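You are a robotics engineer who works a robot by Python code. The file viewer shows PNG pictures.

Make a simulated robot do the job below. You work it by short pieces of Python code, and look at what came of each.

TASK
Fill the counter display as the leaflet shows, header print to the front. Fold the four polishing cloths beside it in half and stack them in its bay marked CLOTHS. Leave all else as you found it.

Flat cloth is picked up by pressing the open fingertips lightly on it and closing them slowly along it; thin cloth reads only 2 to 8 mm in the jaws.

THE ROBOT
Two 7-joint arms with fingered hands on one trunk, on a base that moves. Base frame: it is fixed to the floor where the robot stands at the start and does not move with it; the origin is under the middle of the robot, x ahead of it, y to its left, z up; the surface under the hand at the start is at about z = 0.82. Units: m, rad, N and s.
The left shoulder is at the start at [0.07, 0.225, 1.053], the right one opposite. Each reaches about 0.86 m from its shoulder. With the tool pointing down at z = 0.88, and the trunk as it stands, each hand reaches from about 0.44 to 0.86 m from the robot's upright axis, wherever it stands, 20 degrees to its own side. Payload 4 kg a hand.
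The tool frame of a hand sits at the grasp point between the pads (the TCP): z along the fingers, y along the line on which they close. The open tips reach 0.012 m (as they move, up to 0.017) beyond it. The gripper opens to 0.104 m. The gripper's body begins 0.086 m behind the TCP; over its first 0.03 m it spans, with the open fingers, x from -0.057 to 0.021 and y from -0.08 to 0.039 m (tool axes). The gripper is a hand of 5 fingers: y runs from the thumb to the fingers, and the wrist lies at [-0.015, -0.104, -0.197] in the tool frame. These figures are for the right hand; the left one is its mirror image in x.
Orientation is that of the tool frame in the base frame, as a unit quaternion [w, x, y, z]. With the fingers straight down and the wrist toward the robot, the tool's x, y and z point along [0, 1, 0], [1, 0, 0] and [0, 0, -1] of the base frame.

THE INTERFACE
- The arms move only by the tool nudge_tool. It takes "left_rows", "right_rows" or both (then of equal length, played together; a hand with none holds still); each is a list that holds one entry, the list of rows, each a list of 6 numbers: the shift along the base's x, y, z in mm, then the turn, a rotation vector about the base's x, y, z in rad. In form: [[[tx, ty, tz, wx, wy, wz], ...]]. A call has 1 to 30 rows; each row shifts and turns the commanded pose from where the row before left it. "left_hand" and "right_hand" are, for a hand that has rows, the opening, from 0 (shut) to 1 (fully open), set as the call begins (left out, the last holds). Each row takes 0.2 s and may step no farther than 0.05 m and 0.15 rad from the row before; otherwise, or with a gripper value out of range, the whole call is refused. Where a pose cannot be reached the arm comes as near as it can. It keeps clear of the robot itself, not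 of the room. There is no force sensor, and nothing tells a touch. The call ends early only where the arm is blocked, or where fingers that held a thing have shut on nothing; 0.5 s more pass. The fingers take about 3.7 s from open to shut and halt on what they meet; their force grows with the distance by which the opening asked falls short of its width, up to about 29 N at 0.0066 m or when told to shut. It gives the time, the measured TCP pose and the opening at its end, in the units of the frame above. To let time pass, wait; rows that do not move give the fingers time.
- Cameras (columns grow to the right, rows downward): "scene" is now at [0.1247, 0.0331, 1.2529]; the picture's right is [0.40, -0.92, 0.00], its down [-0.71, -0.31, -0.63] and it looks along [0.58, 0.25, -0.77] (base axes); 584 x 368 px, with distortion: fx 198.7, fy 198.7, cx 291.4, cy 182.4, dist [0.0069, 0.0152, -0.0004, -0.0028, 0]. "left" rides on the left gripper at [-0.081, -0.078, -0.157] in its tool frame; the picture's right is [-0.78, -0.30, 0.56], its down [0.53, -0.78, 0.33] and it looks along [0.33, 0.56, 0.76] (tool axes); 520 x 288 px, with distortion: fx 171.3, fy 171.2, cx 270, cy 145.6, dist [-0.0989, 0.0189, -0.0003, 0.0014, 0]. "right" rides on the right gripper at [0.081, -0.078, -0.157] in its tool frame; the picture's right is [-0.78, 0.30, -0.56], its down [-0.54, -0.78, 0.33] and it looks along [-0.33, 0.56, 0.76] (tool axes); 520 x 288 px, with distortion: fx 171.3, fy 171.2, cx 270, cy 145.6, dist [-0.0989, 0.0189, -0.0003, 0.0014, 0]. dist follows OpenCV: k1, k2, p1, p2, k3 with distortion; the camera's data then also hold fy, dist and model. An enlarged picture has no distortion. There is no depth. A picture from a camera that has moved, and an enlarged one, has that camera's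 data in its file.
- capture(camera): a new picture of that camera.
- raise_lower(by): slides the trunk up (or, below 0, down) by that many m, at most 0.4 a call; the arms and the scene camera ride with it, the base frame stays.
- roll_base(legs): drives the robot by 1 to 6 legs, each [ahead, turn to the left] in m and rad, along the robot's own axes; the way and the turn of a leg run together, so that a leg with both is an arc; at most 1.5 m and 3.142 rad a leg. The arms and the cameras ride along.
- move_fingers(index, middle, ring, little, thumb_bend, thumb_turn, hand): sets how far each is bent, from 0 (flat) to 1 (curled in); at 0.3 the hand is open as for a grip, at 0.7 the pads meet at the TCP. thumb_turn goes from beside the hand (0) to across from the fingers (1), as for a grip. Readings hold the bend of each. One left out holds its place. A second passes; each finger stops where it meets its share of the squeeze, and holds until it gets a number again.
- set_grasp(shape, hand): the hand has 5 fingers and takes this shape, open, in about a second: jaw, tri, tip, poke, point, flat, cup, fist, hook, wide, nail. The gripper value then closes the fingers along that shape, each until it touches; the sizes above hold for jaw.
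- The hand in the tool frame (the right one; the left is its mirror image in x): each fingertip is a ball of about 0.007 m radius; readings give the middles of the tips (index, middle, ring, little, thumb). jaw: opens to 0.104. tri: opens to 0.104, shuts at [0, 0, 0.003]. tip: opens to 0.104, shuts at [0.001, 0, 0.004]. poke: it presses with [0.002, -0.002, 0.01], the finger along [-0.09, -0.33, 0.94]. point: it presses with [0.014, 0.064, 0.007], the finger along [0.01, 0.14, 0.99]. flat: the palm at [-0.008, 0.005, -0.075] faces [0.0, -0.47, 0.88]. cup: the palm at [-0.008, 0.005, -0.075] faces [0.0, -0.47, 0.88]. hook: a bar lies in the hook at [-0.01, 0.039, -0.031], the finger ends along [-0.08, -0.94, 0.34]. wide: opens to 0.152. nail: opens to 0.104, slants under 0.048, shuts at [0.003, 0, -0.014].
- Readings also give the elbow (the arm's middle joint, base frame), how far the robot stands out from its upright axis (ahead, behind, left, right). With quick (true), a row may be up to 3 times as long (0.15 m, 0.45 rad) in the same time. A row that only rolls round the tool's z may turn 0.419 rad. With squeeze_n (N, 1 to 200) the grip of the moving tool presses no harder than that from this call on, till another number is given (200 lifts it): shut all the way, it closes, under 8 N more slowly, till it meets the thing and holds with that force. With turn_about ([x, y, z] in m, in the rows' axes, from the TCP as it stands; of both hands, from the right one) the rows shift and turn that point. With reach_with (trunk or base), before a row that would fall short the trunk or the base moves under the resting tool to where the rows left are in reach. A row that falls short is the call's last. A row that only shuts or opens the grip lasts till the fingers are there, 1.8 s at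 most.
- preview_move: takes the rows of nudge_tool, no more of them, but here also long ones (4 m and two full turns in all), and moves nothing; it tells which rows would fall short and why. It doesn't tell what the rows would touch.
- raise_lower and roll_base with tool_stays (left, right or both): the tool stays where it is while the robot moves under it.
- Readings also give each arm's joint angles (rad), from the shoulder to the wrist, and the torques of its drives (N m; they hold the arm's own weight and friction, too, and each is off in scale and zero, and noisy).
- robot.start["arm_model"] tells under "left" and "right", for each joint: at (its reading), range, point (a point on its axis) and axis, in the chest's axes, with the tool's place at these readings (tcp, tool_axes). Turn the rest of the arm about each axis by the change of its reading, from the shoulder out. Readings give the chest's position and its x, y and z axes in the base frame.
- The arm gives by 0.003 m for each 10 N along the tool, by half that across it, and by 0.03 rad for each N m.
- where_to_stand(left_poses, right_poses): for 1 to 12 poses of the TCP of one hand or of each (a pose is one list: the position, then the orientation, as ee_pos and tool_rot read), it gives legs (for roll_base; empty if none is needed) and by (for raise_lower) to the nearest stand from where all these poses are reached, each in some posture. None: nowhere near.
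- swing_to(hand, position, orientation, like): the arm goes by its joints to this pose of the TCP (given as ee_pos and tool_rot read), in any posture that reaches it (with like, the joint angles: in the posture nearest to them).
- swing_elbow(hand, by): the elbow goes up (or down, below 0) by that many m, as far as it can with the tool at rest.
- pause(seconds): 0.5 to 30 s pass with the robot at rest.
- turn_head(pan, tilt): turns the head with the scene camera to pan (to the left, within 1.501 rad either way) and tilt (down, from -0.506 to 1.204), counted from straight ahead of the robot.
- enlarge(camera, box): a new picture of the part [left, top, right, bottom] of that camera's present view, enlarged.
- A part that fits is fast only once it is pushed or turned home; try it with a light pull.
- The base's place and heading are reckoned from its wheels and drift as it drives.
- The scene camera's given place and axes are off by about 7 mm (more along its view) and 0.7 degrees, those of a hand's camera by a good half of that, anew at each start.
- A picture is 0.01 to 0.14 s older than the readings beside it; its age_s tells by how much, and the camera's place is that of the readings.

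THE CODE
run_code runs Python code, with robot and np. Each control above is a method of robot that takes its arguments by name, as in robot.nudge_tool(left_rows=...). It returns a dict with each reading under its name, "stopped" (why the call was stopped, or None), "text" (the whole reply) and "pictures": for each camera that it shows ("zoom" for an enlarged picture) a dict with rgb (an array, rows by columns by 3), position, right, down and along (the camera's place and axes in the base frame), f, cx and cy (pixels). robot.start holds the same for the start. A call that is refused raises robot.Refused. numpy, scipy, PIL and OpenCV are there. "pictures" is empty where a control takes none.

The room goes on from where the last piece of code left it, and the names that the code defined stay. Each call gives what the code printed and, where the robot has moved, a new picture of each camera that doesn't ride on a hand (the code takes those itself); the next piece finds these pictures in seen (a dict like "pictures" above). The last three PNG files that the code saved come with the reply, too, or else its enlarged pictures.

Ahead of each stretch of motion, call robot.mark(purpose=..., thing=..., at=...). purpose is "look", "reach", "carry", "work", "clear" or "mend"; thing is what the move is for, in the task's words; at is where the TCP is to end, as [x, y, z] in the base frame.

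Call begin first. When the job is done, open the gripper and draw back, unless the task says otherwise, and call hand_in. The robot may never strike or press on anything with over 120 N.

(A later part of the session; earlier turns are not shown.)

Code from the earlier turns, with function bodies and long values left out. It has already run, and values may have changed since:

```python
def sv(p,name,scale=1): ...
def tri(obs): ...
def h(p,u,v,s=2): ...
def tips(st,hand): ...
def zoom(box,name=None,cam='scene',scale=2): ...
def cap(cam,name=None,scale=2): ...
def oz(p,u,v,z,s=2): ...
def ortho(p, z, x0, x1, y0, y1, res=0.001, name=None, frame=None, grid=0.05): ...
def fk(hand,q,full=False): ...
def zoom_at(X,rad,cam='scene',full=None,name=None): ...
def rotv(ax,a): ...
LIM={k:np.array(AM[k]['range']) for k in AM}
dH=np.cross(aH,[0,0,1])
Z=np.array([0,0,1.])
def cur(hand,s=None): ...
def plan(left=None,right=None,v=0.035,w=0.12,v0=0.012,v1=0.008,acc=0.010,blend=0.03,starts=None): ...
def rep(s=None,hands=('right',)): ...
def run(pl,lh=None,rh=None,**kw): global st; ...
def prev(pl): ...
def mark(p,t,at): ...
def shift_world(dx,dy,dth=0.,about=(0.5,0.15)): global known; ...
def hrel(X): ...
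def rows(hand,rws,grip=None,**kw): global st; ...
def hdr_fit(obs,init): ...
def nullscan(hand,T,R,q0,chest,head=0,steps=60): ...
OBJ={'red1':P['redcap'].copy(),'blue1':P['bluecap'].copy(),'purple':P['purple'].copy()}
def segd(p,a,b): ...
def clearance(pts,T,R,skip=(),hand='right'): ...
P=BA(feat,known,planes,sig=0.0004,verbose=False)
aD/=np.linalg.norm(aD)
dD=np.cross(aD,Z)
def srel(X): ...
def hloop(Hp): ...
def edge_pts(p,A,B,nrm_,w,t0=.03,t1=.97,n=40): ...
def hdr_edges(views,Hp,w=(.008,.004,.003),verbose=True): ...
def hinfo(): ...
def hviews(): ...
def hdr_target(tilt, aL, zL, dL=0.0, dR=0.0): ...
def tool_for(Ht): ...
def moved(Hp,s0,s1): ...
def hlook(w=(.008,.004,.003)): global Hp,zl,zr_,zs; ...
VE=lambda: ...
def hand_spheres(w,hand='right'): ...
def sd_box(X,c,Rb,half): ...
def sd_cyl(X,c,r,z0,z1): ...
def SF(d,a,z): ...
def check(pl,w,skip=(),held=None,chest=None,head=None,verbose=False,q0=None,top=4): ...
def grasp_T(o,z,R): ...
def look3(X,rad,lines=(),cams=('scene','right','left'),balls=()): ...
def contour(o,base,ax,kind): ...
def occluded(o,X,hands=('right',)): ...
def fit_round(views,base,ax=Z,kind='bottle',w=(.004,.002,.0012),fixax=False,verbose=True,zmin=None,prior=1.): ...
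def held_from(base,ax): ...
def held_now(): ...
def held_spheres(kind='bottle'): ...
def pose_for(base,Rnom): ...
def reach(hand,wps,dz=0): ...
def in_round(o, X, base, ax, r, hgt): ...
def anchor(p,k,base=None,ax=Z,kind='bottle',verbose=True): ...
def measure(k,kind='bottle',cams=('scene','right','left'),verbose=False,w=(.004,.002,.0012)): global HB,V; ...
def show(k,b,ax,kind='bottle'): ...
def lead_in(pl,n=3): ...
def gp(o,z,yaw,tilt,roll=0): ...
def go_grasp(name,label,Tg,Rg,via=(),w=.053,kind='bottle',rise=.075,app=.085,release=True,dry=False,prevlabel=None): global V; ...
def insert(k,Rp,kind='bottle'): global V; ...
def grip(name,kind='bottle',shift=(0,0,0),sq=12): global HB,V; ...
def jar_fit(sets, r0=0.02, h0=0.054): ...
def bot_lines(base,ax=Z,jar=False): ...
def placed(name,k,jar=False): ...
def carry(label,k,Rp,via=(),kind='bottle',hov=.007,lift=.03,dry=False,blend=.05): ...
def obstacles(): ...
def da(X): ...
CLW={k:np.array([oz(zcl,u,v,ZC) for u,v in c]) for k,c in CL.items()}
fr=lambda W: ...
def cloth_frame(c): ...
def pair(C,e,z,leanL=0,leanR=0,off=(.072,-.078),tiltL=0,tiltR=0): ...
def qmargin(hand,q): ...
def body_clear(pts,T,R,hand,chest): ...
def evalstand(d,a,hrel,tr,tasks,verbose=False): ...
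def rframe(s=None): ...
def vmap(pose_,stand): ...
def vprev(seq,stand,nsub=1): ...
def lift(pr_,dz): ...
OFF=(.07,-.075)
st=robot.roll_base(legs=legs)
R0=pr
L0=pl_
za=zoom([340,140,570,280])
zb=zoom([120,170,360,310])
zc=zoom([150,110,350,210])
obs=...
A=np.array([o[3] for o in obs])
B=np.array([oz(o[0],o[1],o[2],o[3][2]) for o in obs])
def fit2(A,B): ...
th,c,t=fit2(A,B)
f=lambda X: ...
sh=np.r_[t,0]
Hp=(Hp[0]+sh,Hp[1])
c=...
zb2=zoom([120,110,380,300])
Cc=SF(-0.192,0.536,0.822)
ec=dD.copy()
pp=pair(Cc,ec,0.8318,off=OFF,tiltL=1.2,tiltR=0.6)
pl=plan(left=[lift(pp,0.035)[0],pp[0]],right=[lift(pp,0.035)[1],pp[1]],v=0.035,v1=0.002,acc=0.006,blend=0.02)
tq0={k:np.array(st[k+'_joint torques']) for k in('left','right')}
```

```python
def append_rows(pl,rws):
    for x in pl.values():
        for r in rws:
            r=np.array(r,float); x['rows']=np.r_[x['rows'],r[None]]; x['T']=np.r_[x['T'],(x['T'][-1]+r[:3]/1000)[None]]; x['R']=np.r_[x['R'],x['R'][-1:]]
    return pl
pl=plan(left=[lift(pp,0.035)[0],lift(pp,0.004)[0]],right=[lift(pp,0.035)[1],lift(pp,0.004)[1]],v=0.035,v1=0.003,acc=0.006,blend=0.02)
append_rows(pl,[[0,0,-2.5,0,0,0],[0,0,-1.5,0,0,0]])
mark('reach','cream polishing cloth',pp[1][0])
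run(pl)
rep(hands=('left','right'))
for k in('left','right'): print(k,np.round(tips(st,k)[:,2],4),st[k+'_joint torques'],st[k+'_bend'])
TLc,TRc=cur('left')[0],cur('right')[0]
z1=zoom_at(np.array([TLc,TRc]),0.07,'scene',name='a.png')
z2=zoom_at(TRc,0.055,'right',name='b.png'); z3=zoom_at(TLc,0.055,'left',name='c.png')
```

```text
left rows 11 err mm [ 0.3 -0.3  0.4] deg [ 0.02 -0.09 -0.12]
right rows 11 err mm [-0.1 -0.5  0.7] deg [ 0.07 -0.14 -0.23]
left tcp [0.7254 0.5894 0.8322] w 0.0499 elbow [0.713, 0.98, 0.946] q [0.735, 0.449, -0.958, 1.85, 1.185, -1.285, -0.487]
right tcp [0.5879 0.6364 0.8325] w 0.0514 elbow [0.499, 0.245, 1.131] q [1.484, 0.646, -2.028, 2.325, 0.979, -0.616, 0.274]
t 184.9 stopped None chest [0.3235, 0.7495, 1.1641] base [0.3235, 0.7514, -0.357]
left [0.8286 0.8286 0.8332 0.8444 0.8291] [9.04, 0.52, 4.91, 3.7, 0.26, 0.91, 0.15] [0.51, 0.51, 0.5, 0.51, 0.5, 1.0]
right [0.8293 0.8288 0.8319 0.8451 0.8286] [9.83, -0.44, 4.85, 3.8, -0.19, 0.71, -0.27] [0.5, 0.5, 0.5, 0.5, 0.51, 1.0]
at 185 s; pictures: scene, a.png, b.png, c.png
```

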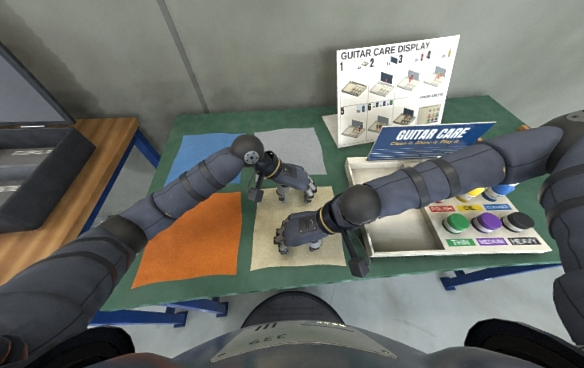

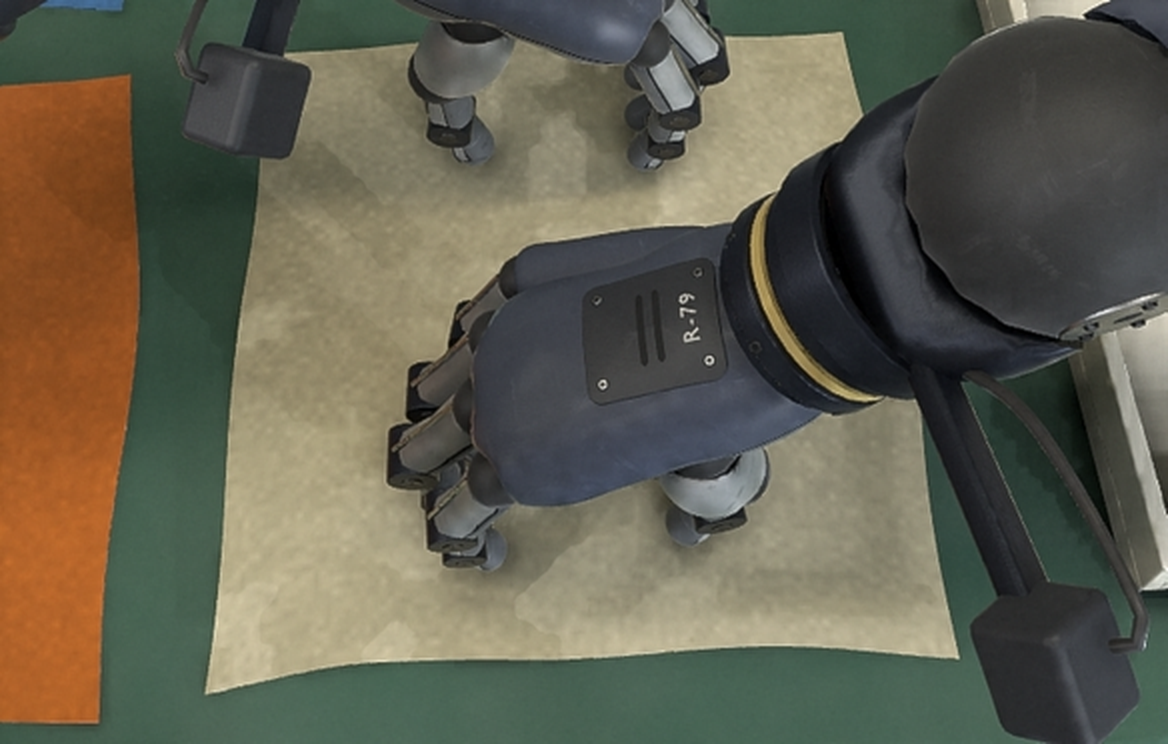

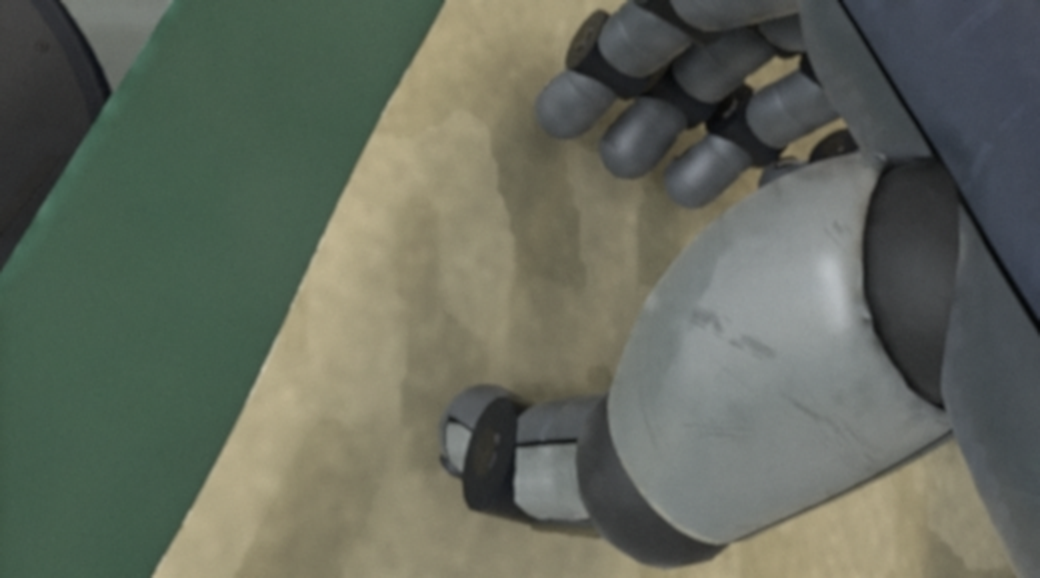

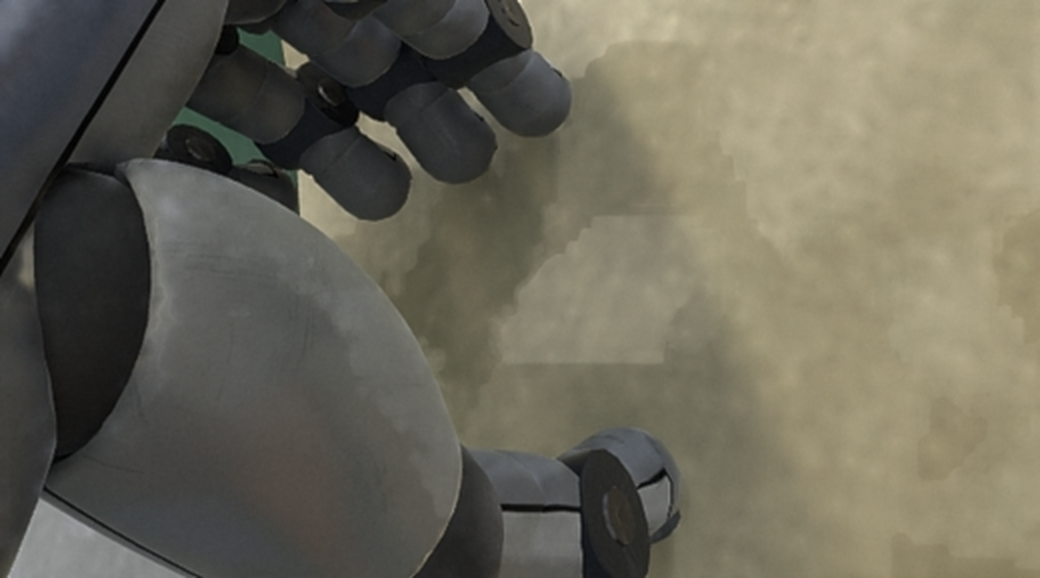

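```python
def wristM(hand,q,tq):
    t,r,pts,axs=fk(hand,np.array(q),True); M=np.linalg.solve(axs[4:7],np.array(tq)[4:7]); return r.T@M
qL0=[1.108,0.291,-0.848,1.749,1.391,-1.566,-0.333]; qR0=[1.915,0.771,-1.801,2.347,1.791,-0.761,-0.059]
for k,q0_ in(('left',qL0),('right',qR0)):
    print(k,tq0[k],np.round(wristM(k,q0_,tq0[k]),2),np.round(wristM(k,st[k+'_joint angles'],st[k+'_joint torques']),2))
# table height near the cloth, from three cameras
print(tri([h(R0,278,468),h(zb,1102,500)]),tri([h(R0,418,237),h(zb,626,523)]),tri([h(L0,714,560),h(zb,657,120)]),tri([h(L0,594,319),h(R0,537,552)]))
```

```text
left [10.97  0.49  5.93  2.89  0.2   1.35  0.14] [-1.34  0.12 -0.26] [-0.91  0.09 -0.26]
right [ 9.81 -1.31  5.68  0.63 -0.17  0.93 -0.26] [-0.93 -0.18 -0.19] [-0.67  0.03 -0.36]
(array([0.5079, 0.5415, 0.8231]), [0.001, 0.001]) (array([0.585 , 0.7672, 0.8195]), [0.0018, 0.0018]) (array([0.8057, 0.6874, 0.8326]), [0.0007, 0.0007]) (array([0.7346, 0.4618, 0.8215]), [0.001, 0.001])
at 185 s; pictures: none, as the robot has not moved
```

```python
def both(rws,lh=None,rh=None,**kw):
    global st
    a=dict(left_rows=[[list(map(float,r)) for r in rws]],right_rows=[[list(map(float,r)) for r in rws]])
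    if lh is not None: a['left_hand']=float(lh)
    if rh is not None: a['right_hand']=float(rh)
    st=robot.nudge_tool(**a,**kw)
    if st['stopped']: print('STOPPED',st['stopped'])
    return st
mark('work','cream polishing cloth',pp[1][0])
both([[0,0,-0.7,0,0,0]]+[[0]*6]*10,lh=0,rh=0,squeeze_n=15)
rep(hands=('left','right'))
for k in('left','right'): print(k,np.round(tips(st,k)[:,2],4),st[k+'_fingertips'],st[k+'_joint torques'],st[k+'_bend'])
TLc,TRc=cur('left')[0],cur('right')[0]
z1=zoom_at(np.array([TLc,TRc]),0.09,'scene',name='a.png')
z2=zoom_at(TRc,0.09,'right',name='b.png'); z3=zoom_at(TLc,0.09,'left',name='c.png')
```

```text
STOPPED stopped in row 1 (right hand): the held thing left the tool; the commanded pose is now the measured one
left tcp [0.7253 0.5892 0.8311] w 0.0 elbow [0.713, 0.98, 0.945] q [0.733, 0.45, -0.958, 1.85, 1.185, -1.283, -0.489]
right tcp [0.5876 0.636  0.8333] w 0.0 elbow [0.499, 0.245, 1.132] q [1.485, 0.648, -2.026, 2.328, 0.983, -0.616, 0.274]
t 188.2 stopped stopped in row 1 (right hand): the held thing left the tool; the commanded pose is now the measured one chest [0.3236, 0.7492, 1.164] base [0.3236, 0.7514, -0.357]
left [0.829  0.829  0.83   0.8437 0.8303] [[-0.004, -0.0034, 0.002], [0.01, -0.004, 0.002], [0.0276, 0.0008, 0.0011], [0.0429, 0.0018, -0.0126], [0.0012, -0.0119, 0.0006]] [9.01, 0.66, 5.5, 4.33, 0.34, 1.12, 0.12] [0.72, 0.73, 0.72, 0.72, 0.63, 1.0]
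right [0.8293 0.8294 0.8314 0.8448 0.8292] [[0.0068, 0.0024, 0.004], [-0.0108, -0.0006, 0.0039], [-0.0273, 0.0007, 0.0019], [-0.0433, 0.0021, -0.0115], [-0.001, -0.008, 0.004]] [8.7, -0.03, 5.09, 3.72, -0.39, 1.0, -0.26] [0.7, 0.71, 0.72, 0.72, 0.7, 1.0]
at 189 s; pictures: scene, a.png, b.png, c.png
```

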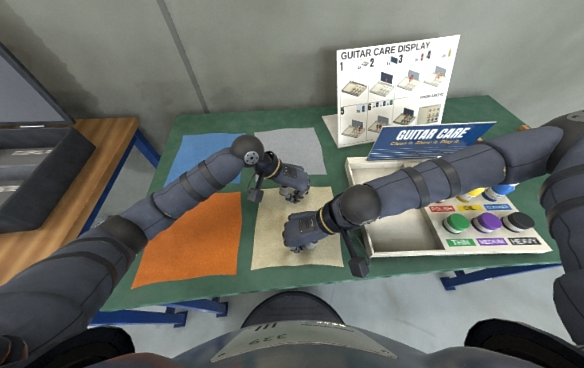

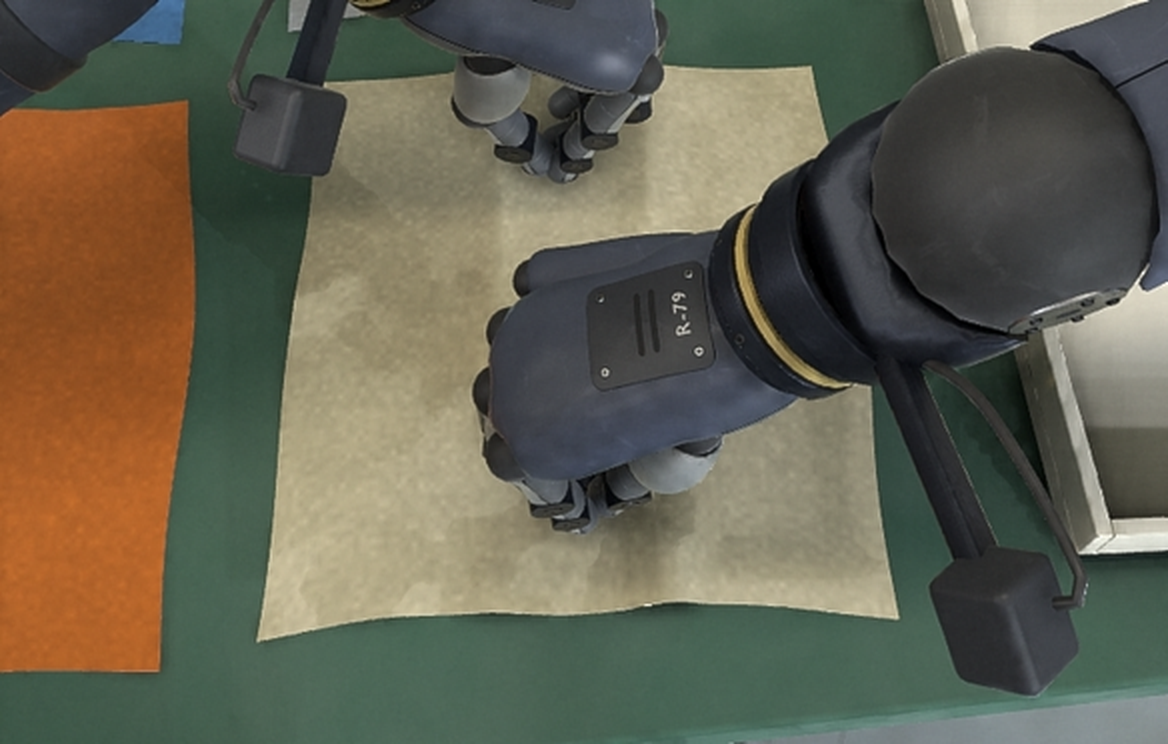

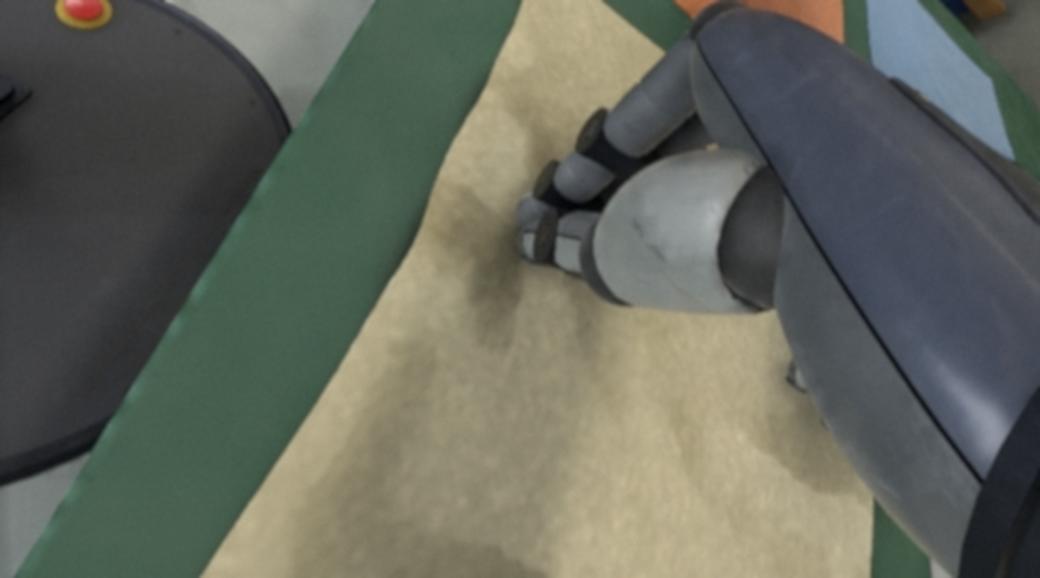

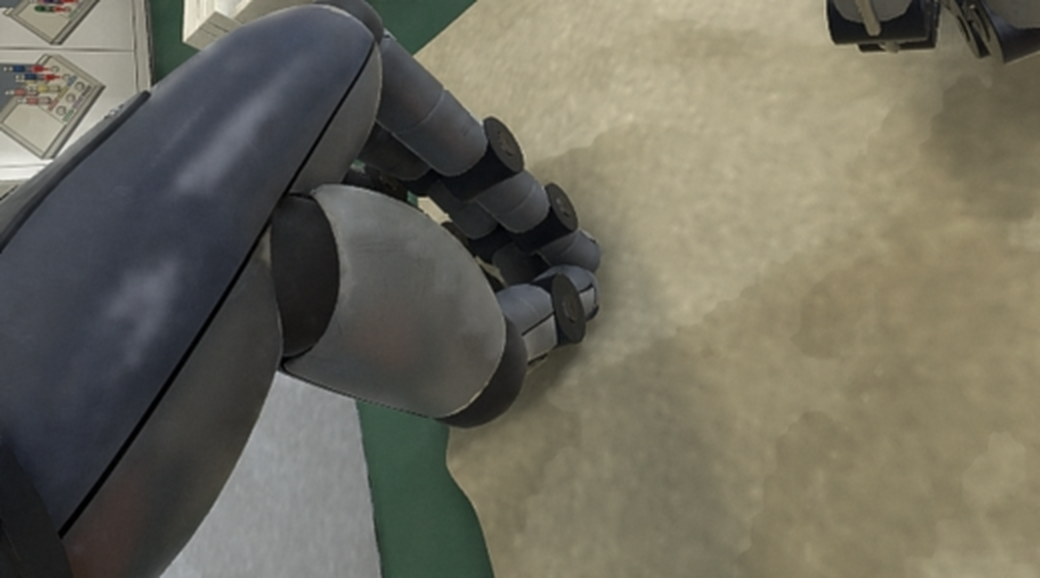

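```python
S1=cap('scene'); R1=cap('right'); L1=cap('left')
zb3=zoom([230,170,370,280])
ortho(zb3,.822,-.34,-.04,.39,.69,res=.0004,name='a.png',frame=fr,grid=0.02)
zr=zoom_at(SF(-.31,.536,.822),0.05,'right',name='b.png')
zl=zoom_at(SF(-.07,.55,.822),0.04,'left',name='c.png')
print(st['text'][:300])
for u,v in((257,641),(899,619),(812,66)): print(da(oz(z1,u,v,.822)))
print(da(CLW['cream']))
```

```text
time_s: 188.2
left_ee_pos: [0.7253, 0.5892, 0.8311]
left_tool_rot: [0.01, 0.986, -0.166, -0.002]
left_grip_width: 0.0
left_shape: jaw
left_bend: [0.72, 0.73, 0.72, 0.72, 0.63, 1.0]
left_fingertips: [[-0.004, -0.0034, 0.002], [0.01, -0.004, 0.002], [0.0276, 0.0008, 0.0011], [0.0429, 0.0018, -0.0126],
[[-0.3095  0.6572]]
[[-0.3124  0.4274]]
[[-0.0721  0.4202]]
[[-0.3111  0.6586]
 [-0.3108  0.4202]
 [-0.0699  0.4188]
 [-0.0702  0.6572]]
at 189 s; pictures: a.png, b.png, c.png
```

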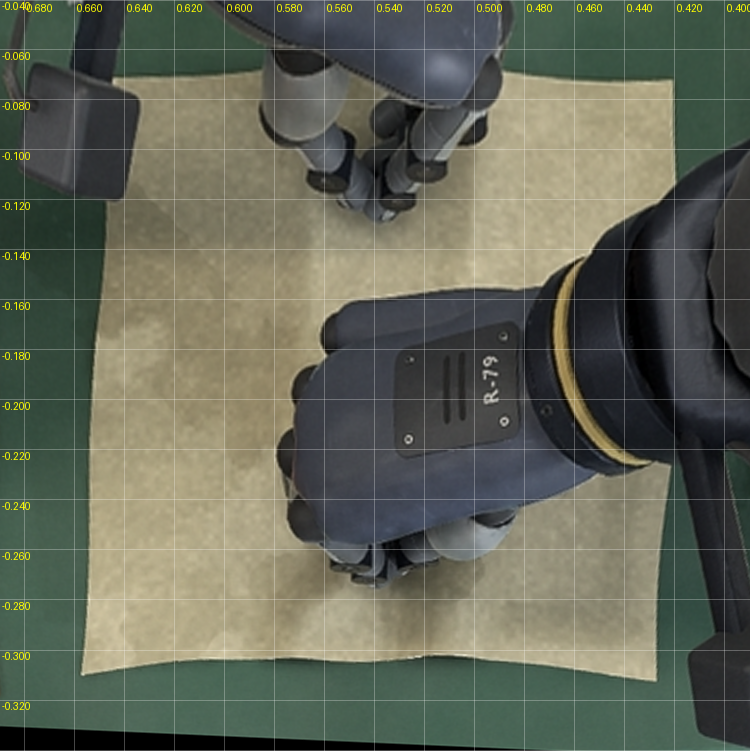

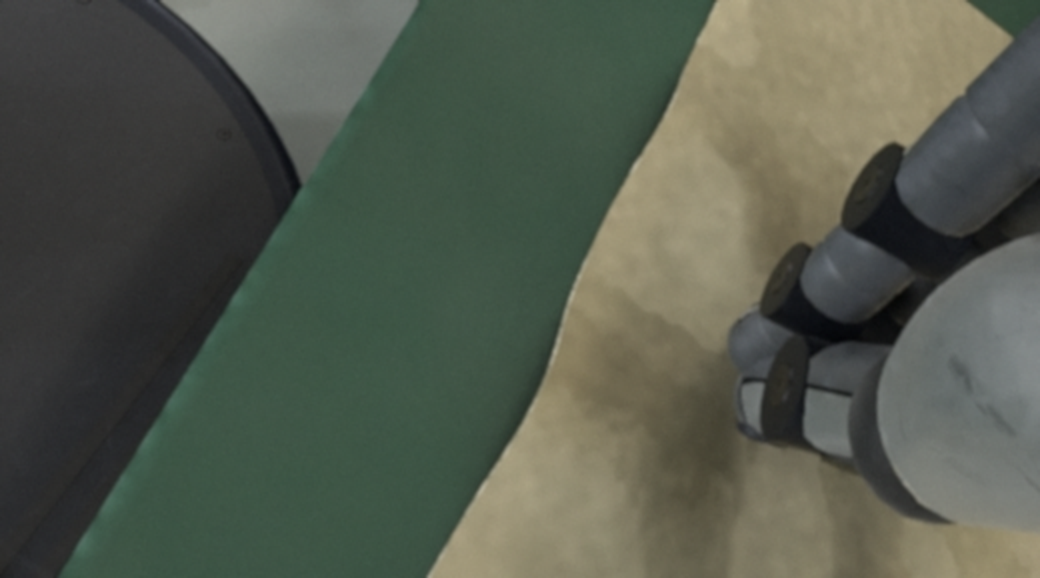

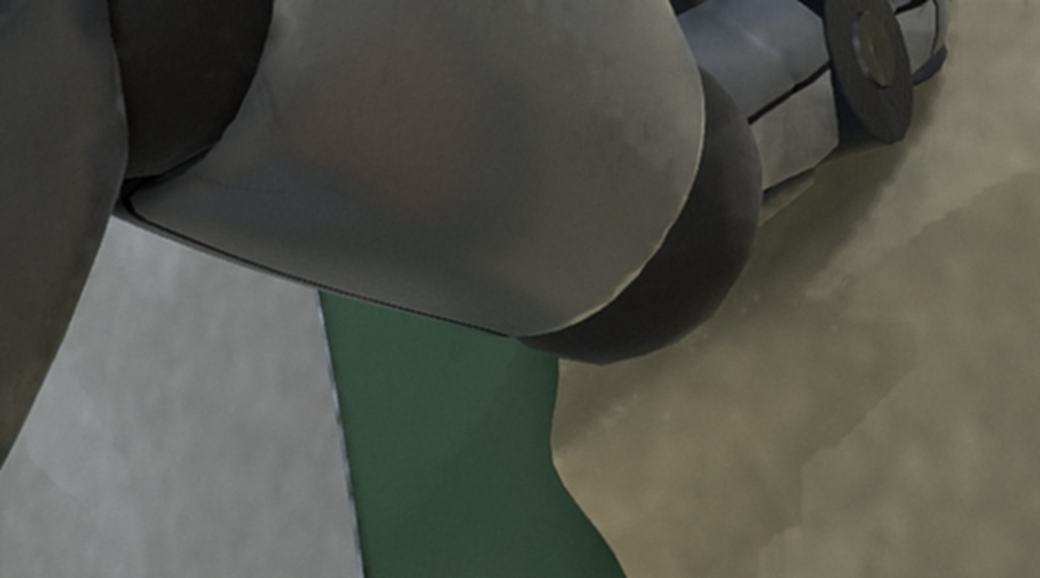

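```python
Cc=SF(-0.192,0.539,0.822)
pp=pair(Cc,ec,0.8322,off=OFF,tiltL=1.2,tiltR=0.6)
mark('mend','cream polishing cloth',pp[1][0])
pl=plan(left=[lift(pp,0.010)[0]],right=[lift(pp,0.010)[1]],v=0.006,v0=0.006,v1=0.004)
append_rows(pl,[[0]*6]*13)
run(pl,lh=0.77,rh=0.77)
rep(hands=('left','right'))
tqf={k:[] for k in('left','right')}
for k in('left','right'): print(k,np.round(tips(st,k)[:,2],4),st[k+'_fingertips'],st[k+'_joint torques'],st[k+'_bend'])
r_=robot.capture(camera='scene'); print(r_.keys())
TLc,TRc=cur('left')[0],cur('right')[0]
z1=zoom_at(np.array([TLc,TRc]),0.09,'scene',name='a.png')
z2=zoom_at(TRc,0.07,'right',name='b.png'); z3=zoom_at(TLc,0.07,'left',name='c.png')
```

```text
left rows 15 err mm [ 0.1  0.4 -0. ] deg [ 0.04  0.02 -0.12]
right rows 15 err mm [ 0.9  0.6 -1.3] deg [ 0.21 -0.05 -0.23]
left tcp [0.7262 0.593  0.8422] w 0.0797 elbow [0.716, 0.983, 0.95] q [0.747, 0.459, -0.946, 1.871, 1.201, -1.302, -0.473]
right tcp [0.5898 0.6404 0.8409] w 0.0778 elbow [0.503, 0.247, 1.136] q [1.499, 0.635, -2.011, 2.334, 1.0, -0.627, 0.284]
t 191.9 stopped None chest [0.3239, 0.7493, 1.164] base [0.3236, 0.7514, -0.357]
left [0.8387 0.8393 0.8433 0.8588 0.8384] [[-0.0058, 0.0472, 0.0045], [0.0104, 0.0473, 0.0039], [0.0272, 0.048, -0.0001], [0.0432, 0.0489, -0.0156], [0.0006, -0.0491, 0.0028]] [9.33, 0.86, 5.29, 3.9, 0.36, 1.16, 0.14] [0.39, 0.4, 0.39, 0.39, 0.4, 0.99]
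right [0.8379 0.8374 0.8411 0.8555 0.8374] [[0.0058, 0.0481, 0.0037], [-0.0101, 0.0468, 0.0042], [-0.0266, 0.0476, 0.0005], [-0.0433, 0.0468, -0.014], [0.0, -0.0478, 0.0028]] [9.55, 0.6, 5.91, 3.54, -0.23, 0.94, -0.22] [0.4, 0.39, 0.4, 0.41, 0.4, 0.99]
dict_keys(['stopped', 'text', 'taken', 'pictures'])
at 192 s; pictures: scene, a.png, b.png, c.png
```

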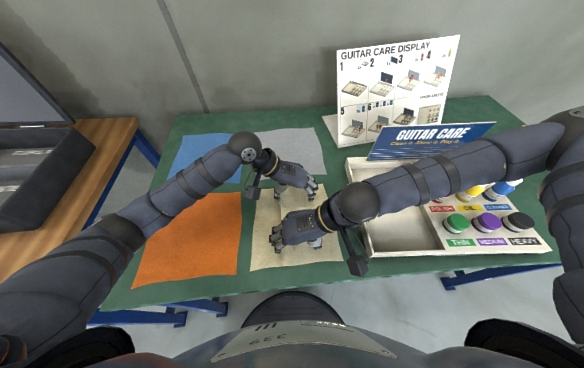

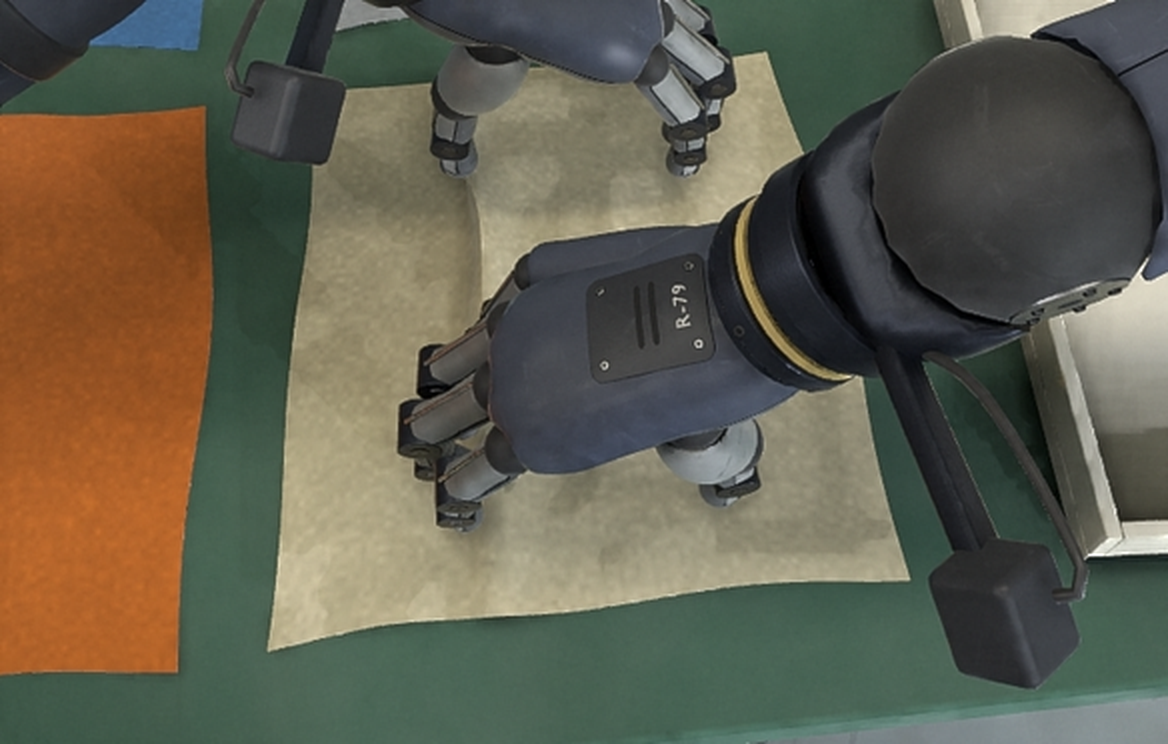

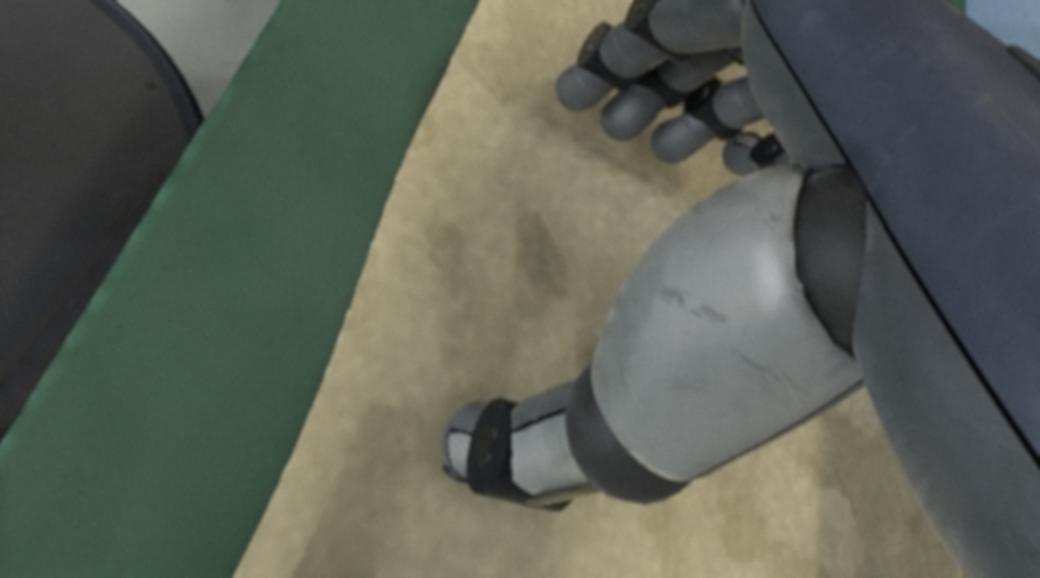

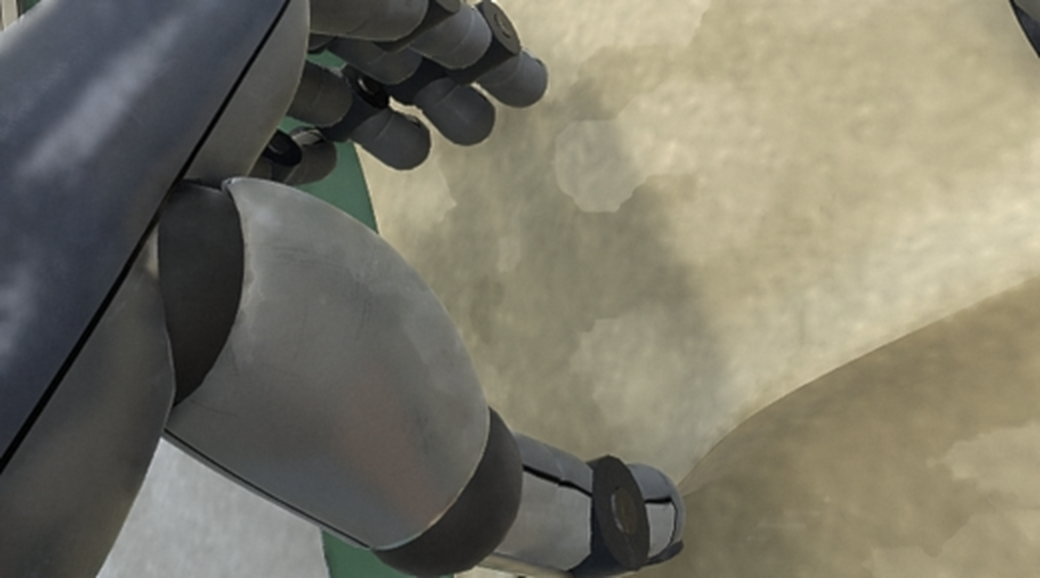

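```python
S1=cap('scene'); R1=cap('right'); L1=cap('left')
zb3=zoom([230,170,370,280])
ortho(zb3,.822,-.34,-.04,.39,.69,res=.0004,name='a.png',frame=fr,grid=0.02)
sv(L1,'b.png',2)
zs=zoom_at(tips(st,'left')[4],0.02,'scene',name='c.png')
for u,v in((267,651),(909,580),(766,52)): print(da(oz(z1,u,v,.822)))
```

```text
[[-0.3123  0.6595]]
[[-0.2983  0.4252]]
[[-0.0595  0.4457]]
at 192 s; pictures: a.png, b.png, c.png
```

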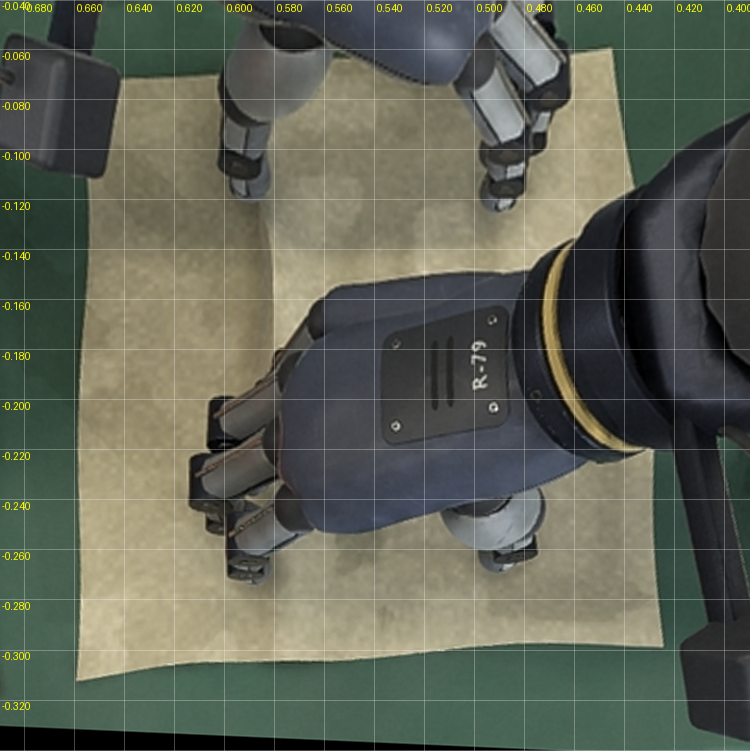

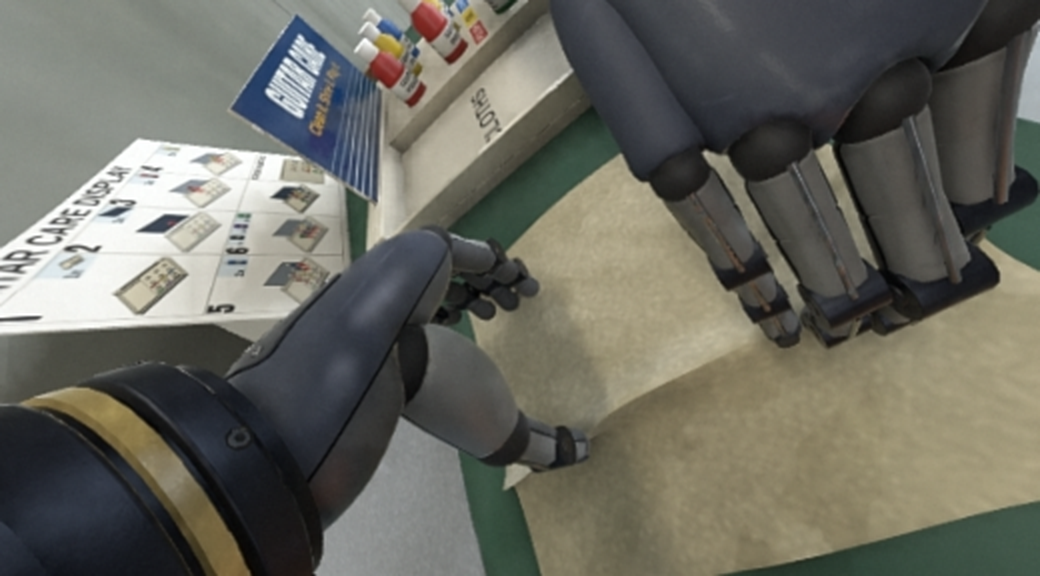

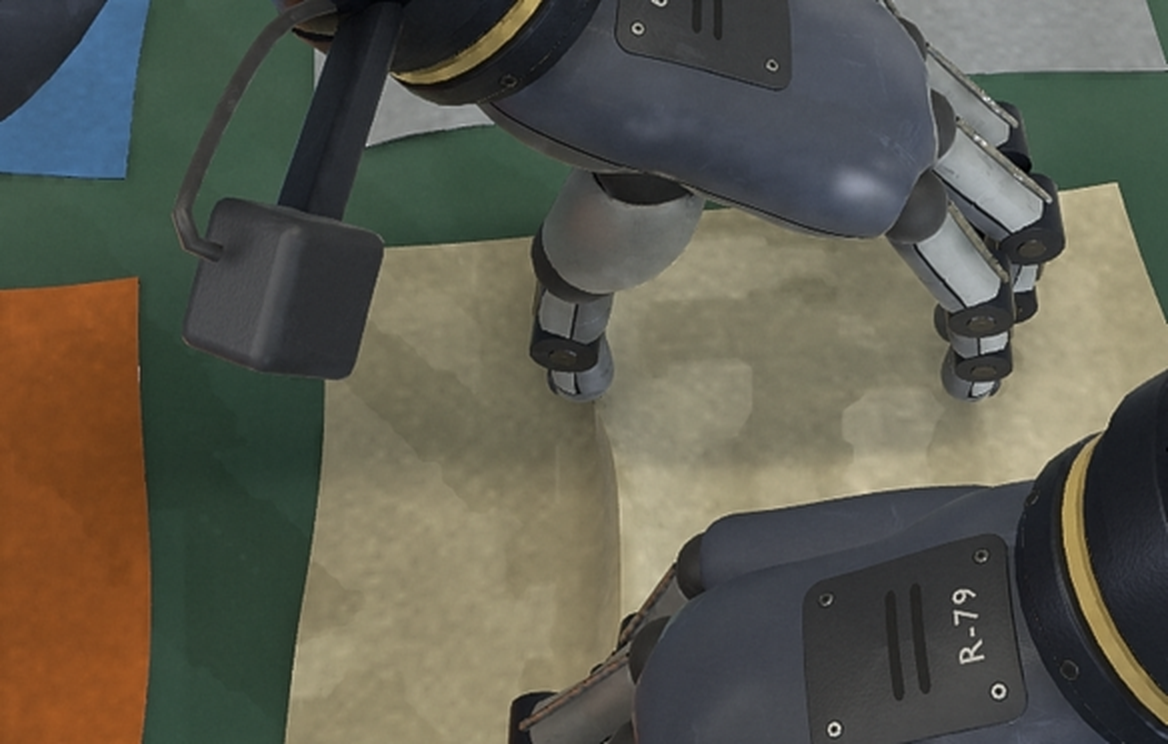

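```python
TL,RL=cur('left'); RL=pp[0][1]
mark('mend','cream polishing cloth',SF(-.118,.546,.8322))
pl=plan(left=[(SF(-.122,.539,.862),RL),(SF(-.118,.559,.862),RL),(SF(-.118,.559,.8345),RL)],v=0.012,v0=0.008,v1=0.003,acc=0.004,blend=0.012)
append_rows(pl,[[0,0,-2.3,0,0,0]])
run(pl); print(np.round(tips(st,'left')[:,2],4),st['left_joint torques'])
z1=zoom_at(cur('left')[0],0.06,'scene',name='b.png')
rows('left',[np.r_[-aD*2.6,0,0,0]]*5+[[0]*6],grip=1.0)
print(np.round(tips(st,'left')[:,2],4),st['left_joint torques'],st['left_grip_width'],st['left_fingertips'])
zb3=zoom([230,170,370,280])
ortho(zb3,.822,-.34,-.04,.39,.69,res=.0004,name='a.png',frame=fr,grid=0.02)
L1=cap('left','c.png')
```

```text
left rows 8 err mm [-0.2  0.3  0. ] deg [ 0.04  0.02 -0.12]
[0.8287 0.8293 0.8333 0.8488 0.8284] [9.09, 1.81, 5.4, 4.36, 0.31, 1.29, 0.16]
[0.8295 0.829  0.8329 0.8522 0.8301] [9.4, 0.57, 5.31, 4.01, 0.36, 1.19, 0.13] 0.0989 [[-0.0057, 0.0571, 0.0035], [0.0117, 0.0592, 0.004], [0.027, 0.0585, 0.0001], [0.0427, 0.0573, -0.0193], [-0.0004, -0.0589, 0.0007]]
at 196 s; pictures: scene, b.png, a.png, c.png
```

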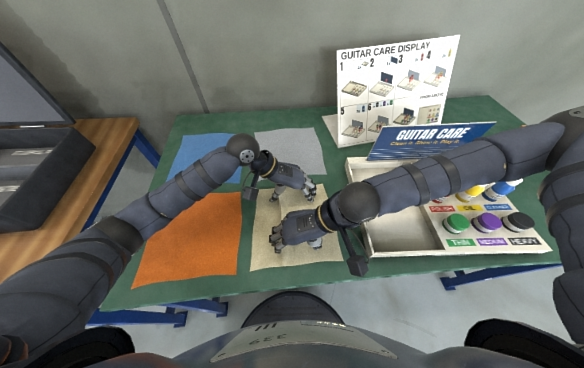

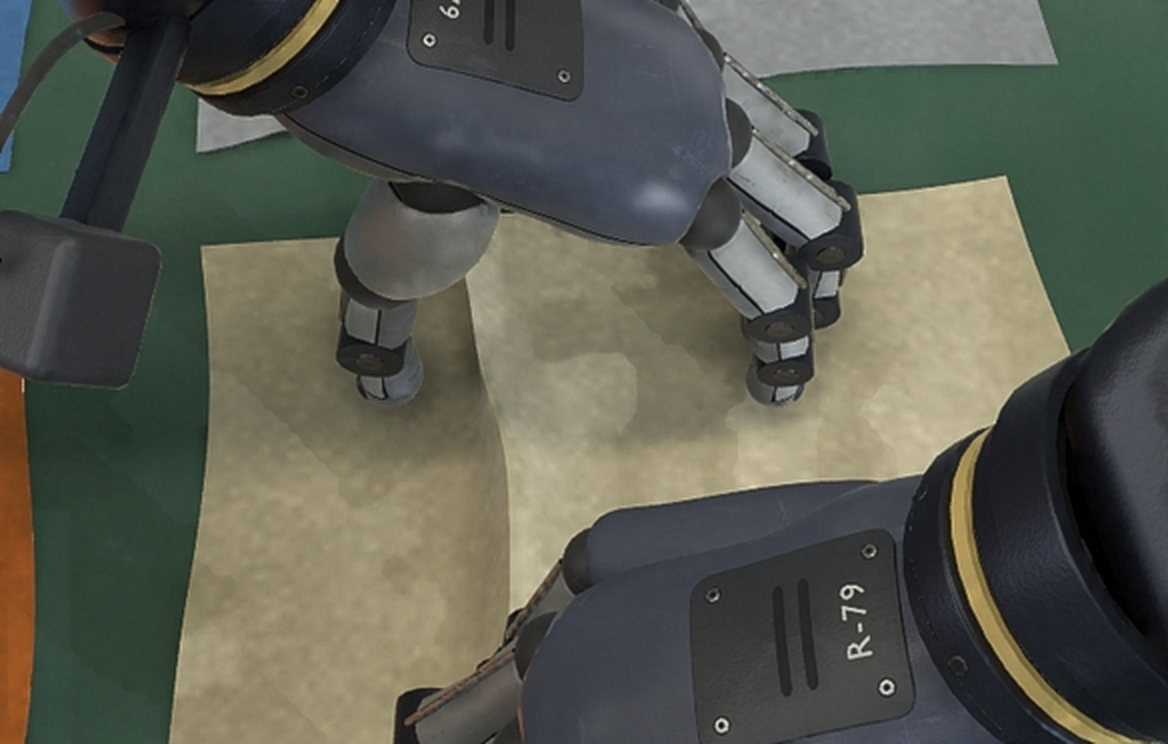

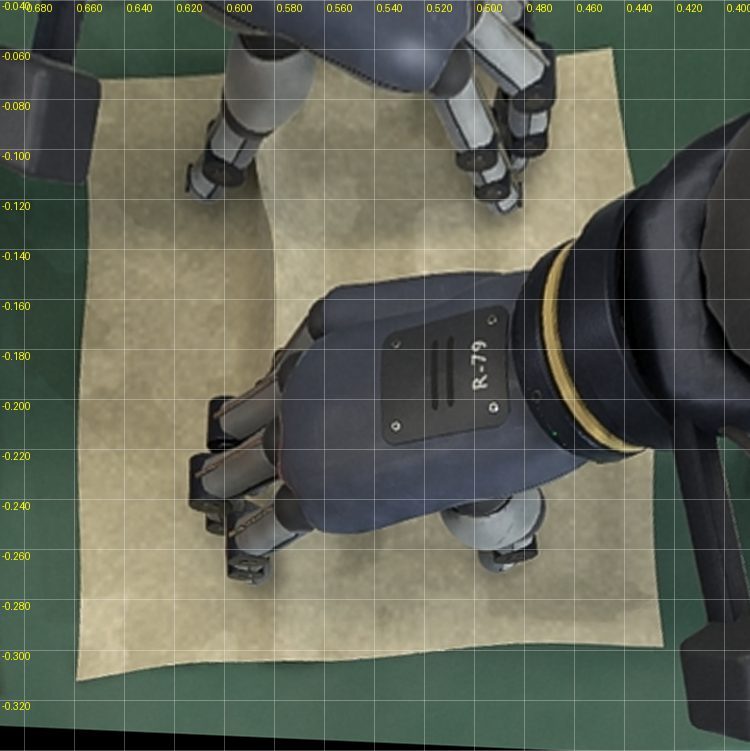

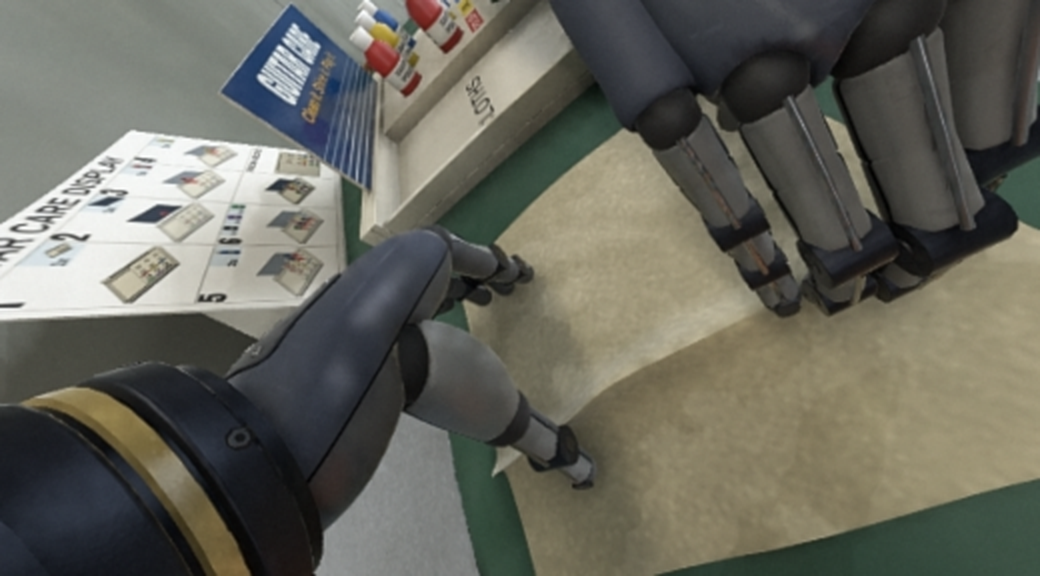

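```python
mark('mend','cream polishing cloth',SF(-.118,.561,.829))
rows('left',[np.r_[aD*3.0,0,0,0]]*5+[[0]*6],grip=0.72)
zc_=0.8322
def show(k,zc_):
    T,R=cur(k); print(k,'cmd',round(zc_,4),'tcp',round(T[2],4),'tips',np.round(tips(st,k)[[0,1,2,4],2],4),'tq',st[k+'_joint torques'],'w',st[k+'_grip_width'],'M',np.round(wristM(k,st[k+'_joint angles'],st[k+'_joint torques']),2))
show('left',zc_)
for i in range(2):
    rows('left',[[0,0,-1.5,0,0,0]]); zc_-=0.0015; show('left',zc_)
z1=zoom_at(cur('left')[0],0.04,'scene',name='b.png')
```

```text
left cmd 0.8322 tcp 0.8321 tips [0.8282 0.8286 0.8329 0.8278] tq [8.79, 1.86, 5.48, 3.64, 0.34, 1.09, 0.07] w 0.0756 M [-1.11  0.17 -0.21]
left cmd 0.8307 tcp 0.832 tips [0.8281 0.8285 0.8328 0.8277] tq [7.99, 1.62, 4.83, 3.57, 0.07, 1.03, 0.07] w 0.0758 M [-0.91  0.34 -0.34]
left cmd 0.8292 tcp 0.8317 tips [0.8277 0.8281 0.8325 0.8275] tq [7.9, 2.32, 4.02, 2.93, -0.12, 0.46, 0.13] w 0.0754 M [-0.31  0.22 -0.33]
at 198 s; pictures: scene, b.png
```

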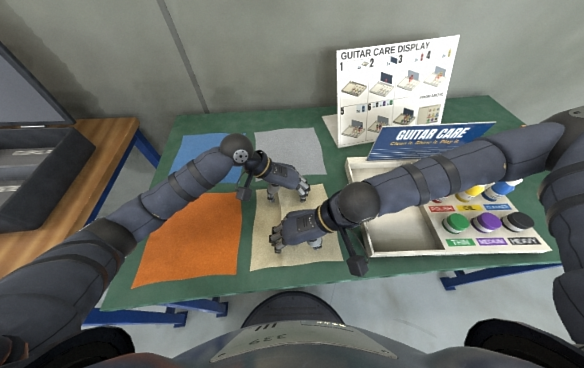

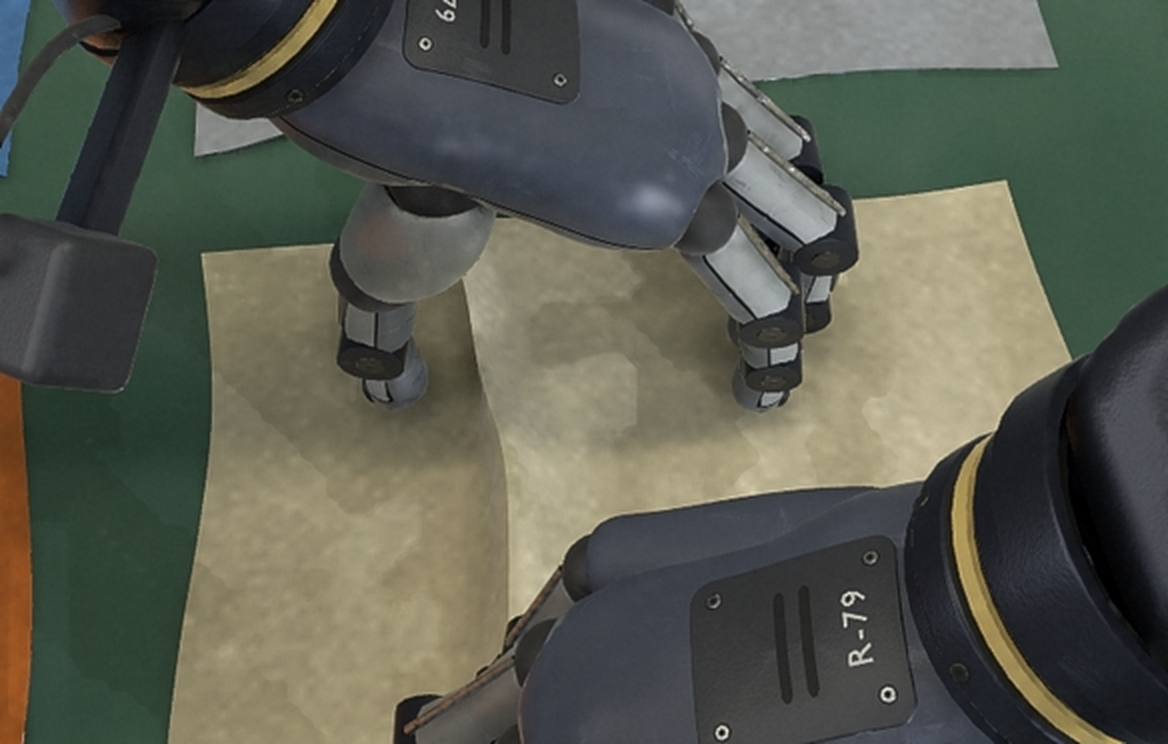

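```python
rows('left',[np.r_[-aD*3.0,0,0,0]]*5+[[0]*6],grip=1.0)
show('left',zc_); print(st['left_fingertips'],da(tips(st,'left')))
zb3=zoom([230,170,370,280])
ortho(zb3,.822,-.34,-.04,.39,.69,res=.0004,name='a.png',frame=fr,grid=0.02)
L1=cap('left','c.png')
```

```text
left cmd 0.8292 tcp 0.8307 tips [0.8288 0.828  0.8327 0.8275] tq [8.52, 0.56, 4.21, 3.76, 0.3, 1.21, 0.13] w 0.1022 M [-1.19  0.21 -0.32]
[[-0.0063, 0.0582, 0.0032], [0.0109, 0.0605, 0.0041], [0.0275, 0.0603, -0.0006], [0.0438, 0.0573, -0.0192], [-0.0001, -0.0599, 0.0019]] [[-0.1237  0.4884]
 [-0.1065  0.4861]
 [-0.0899  0.4864]
 [-0.0736  0.4898]
 [-0.1175  0.6065]]
at 200 s; pictures: scene, a.png, c.png
```

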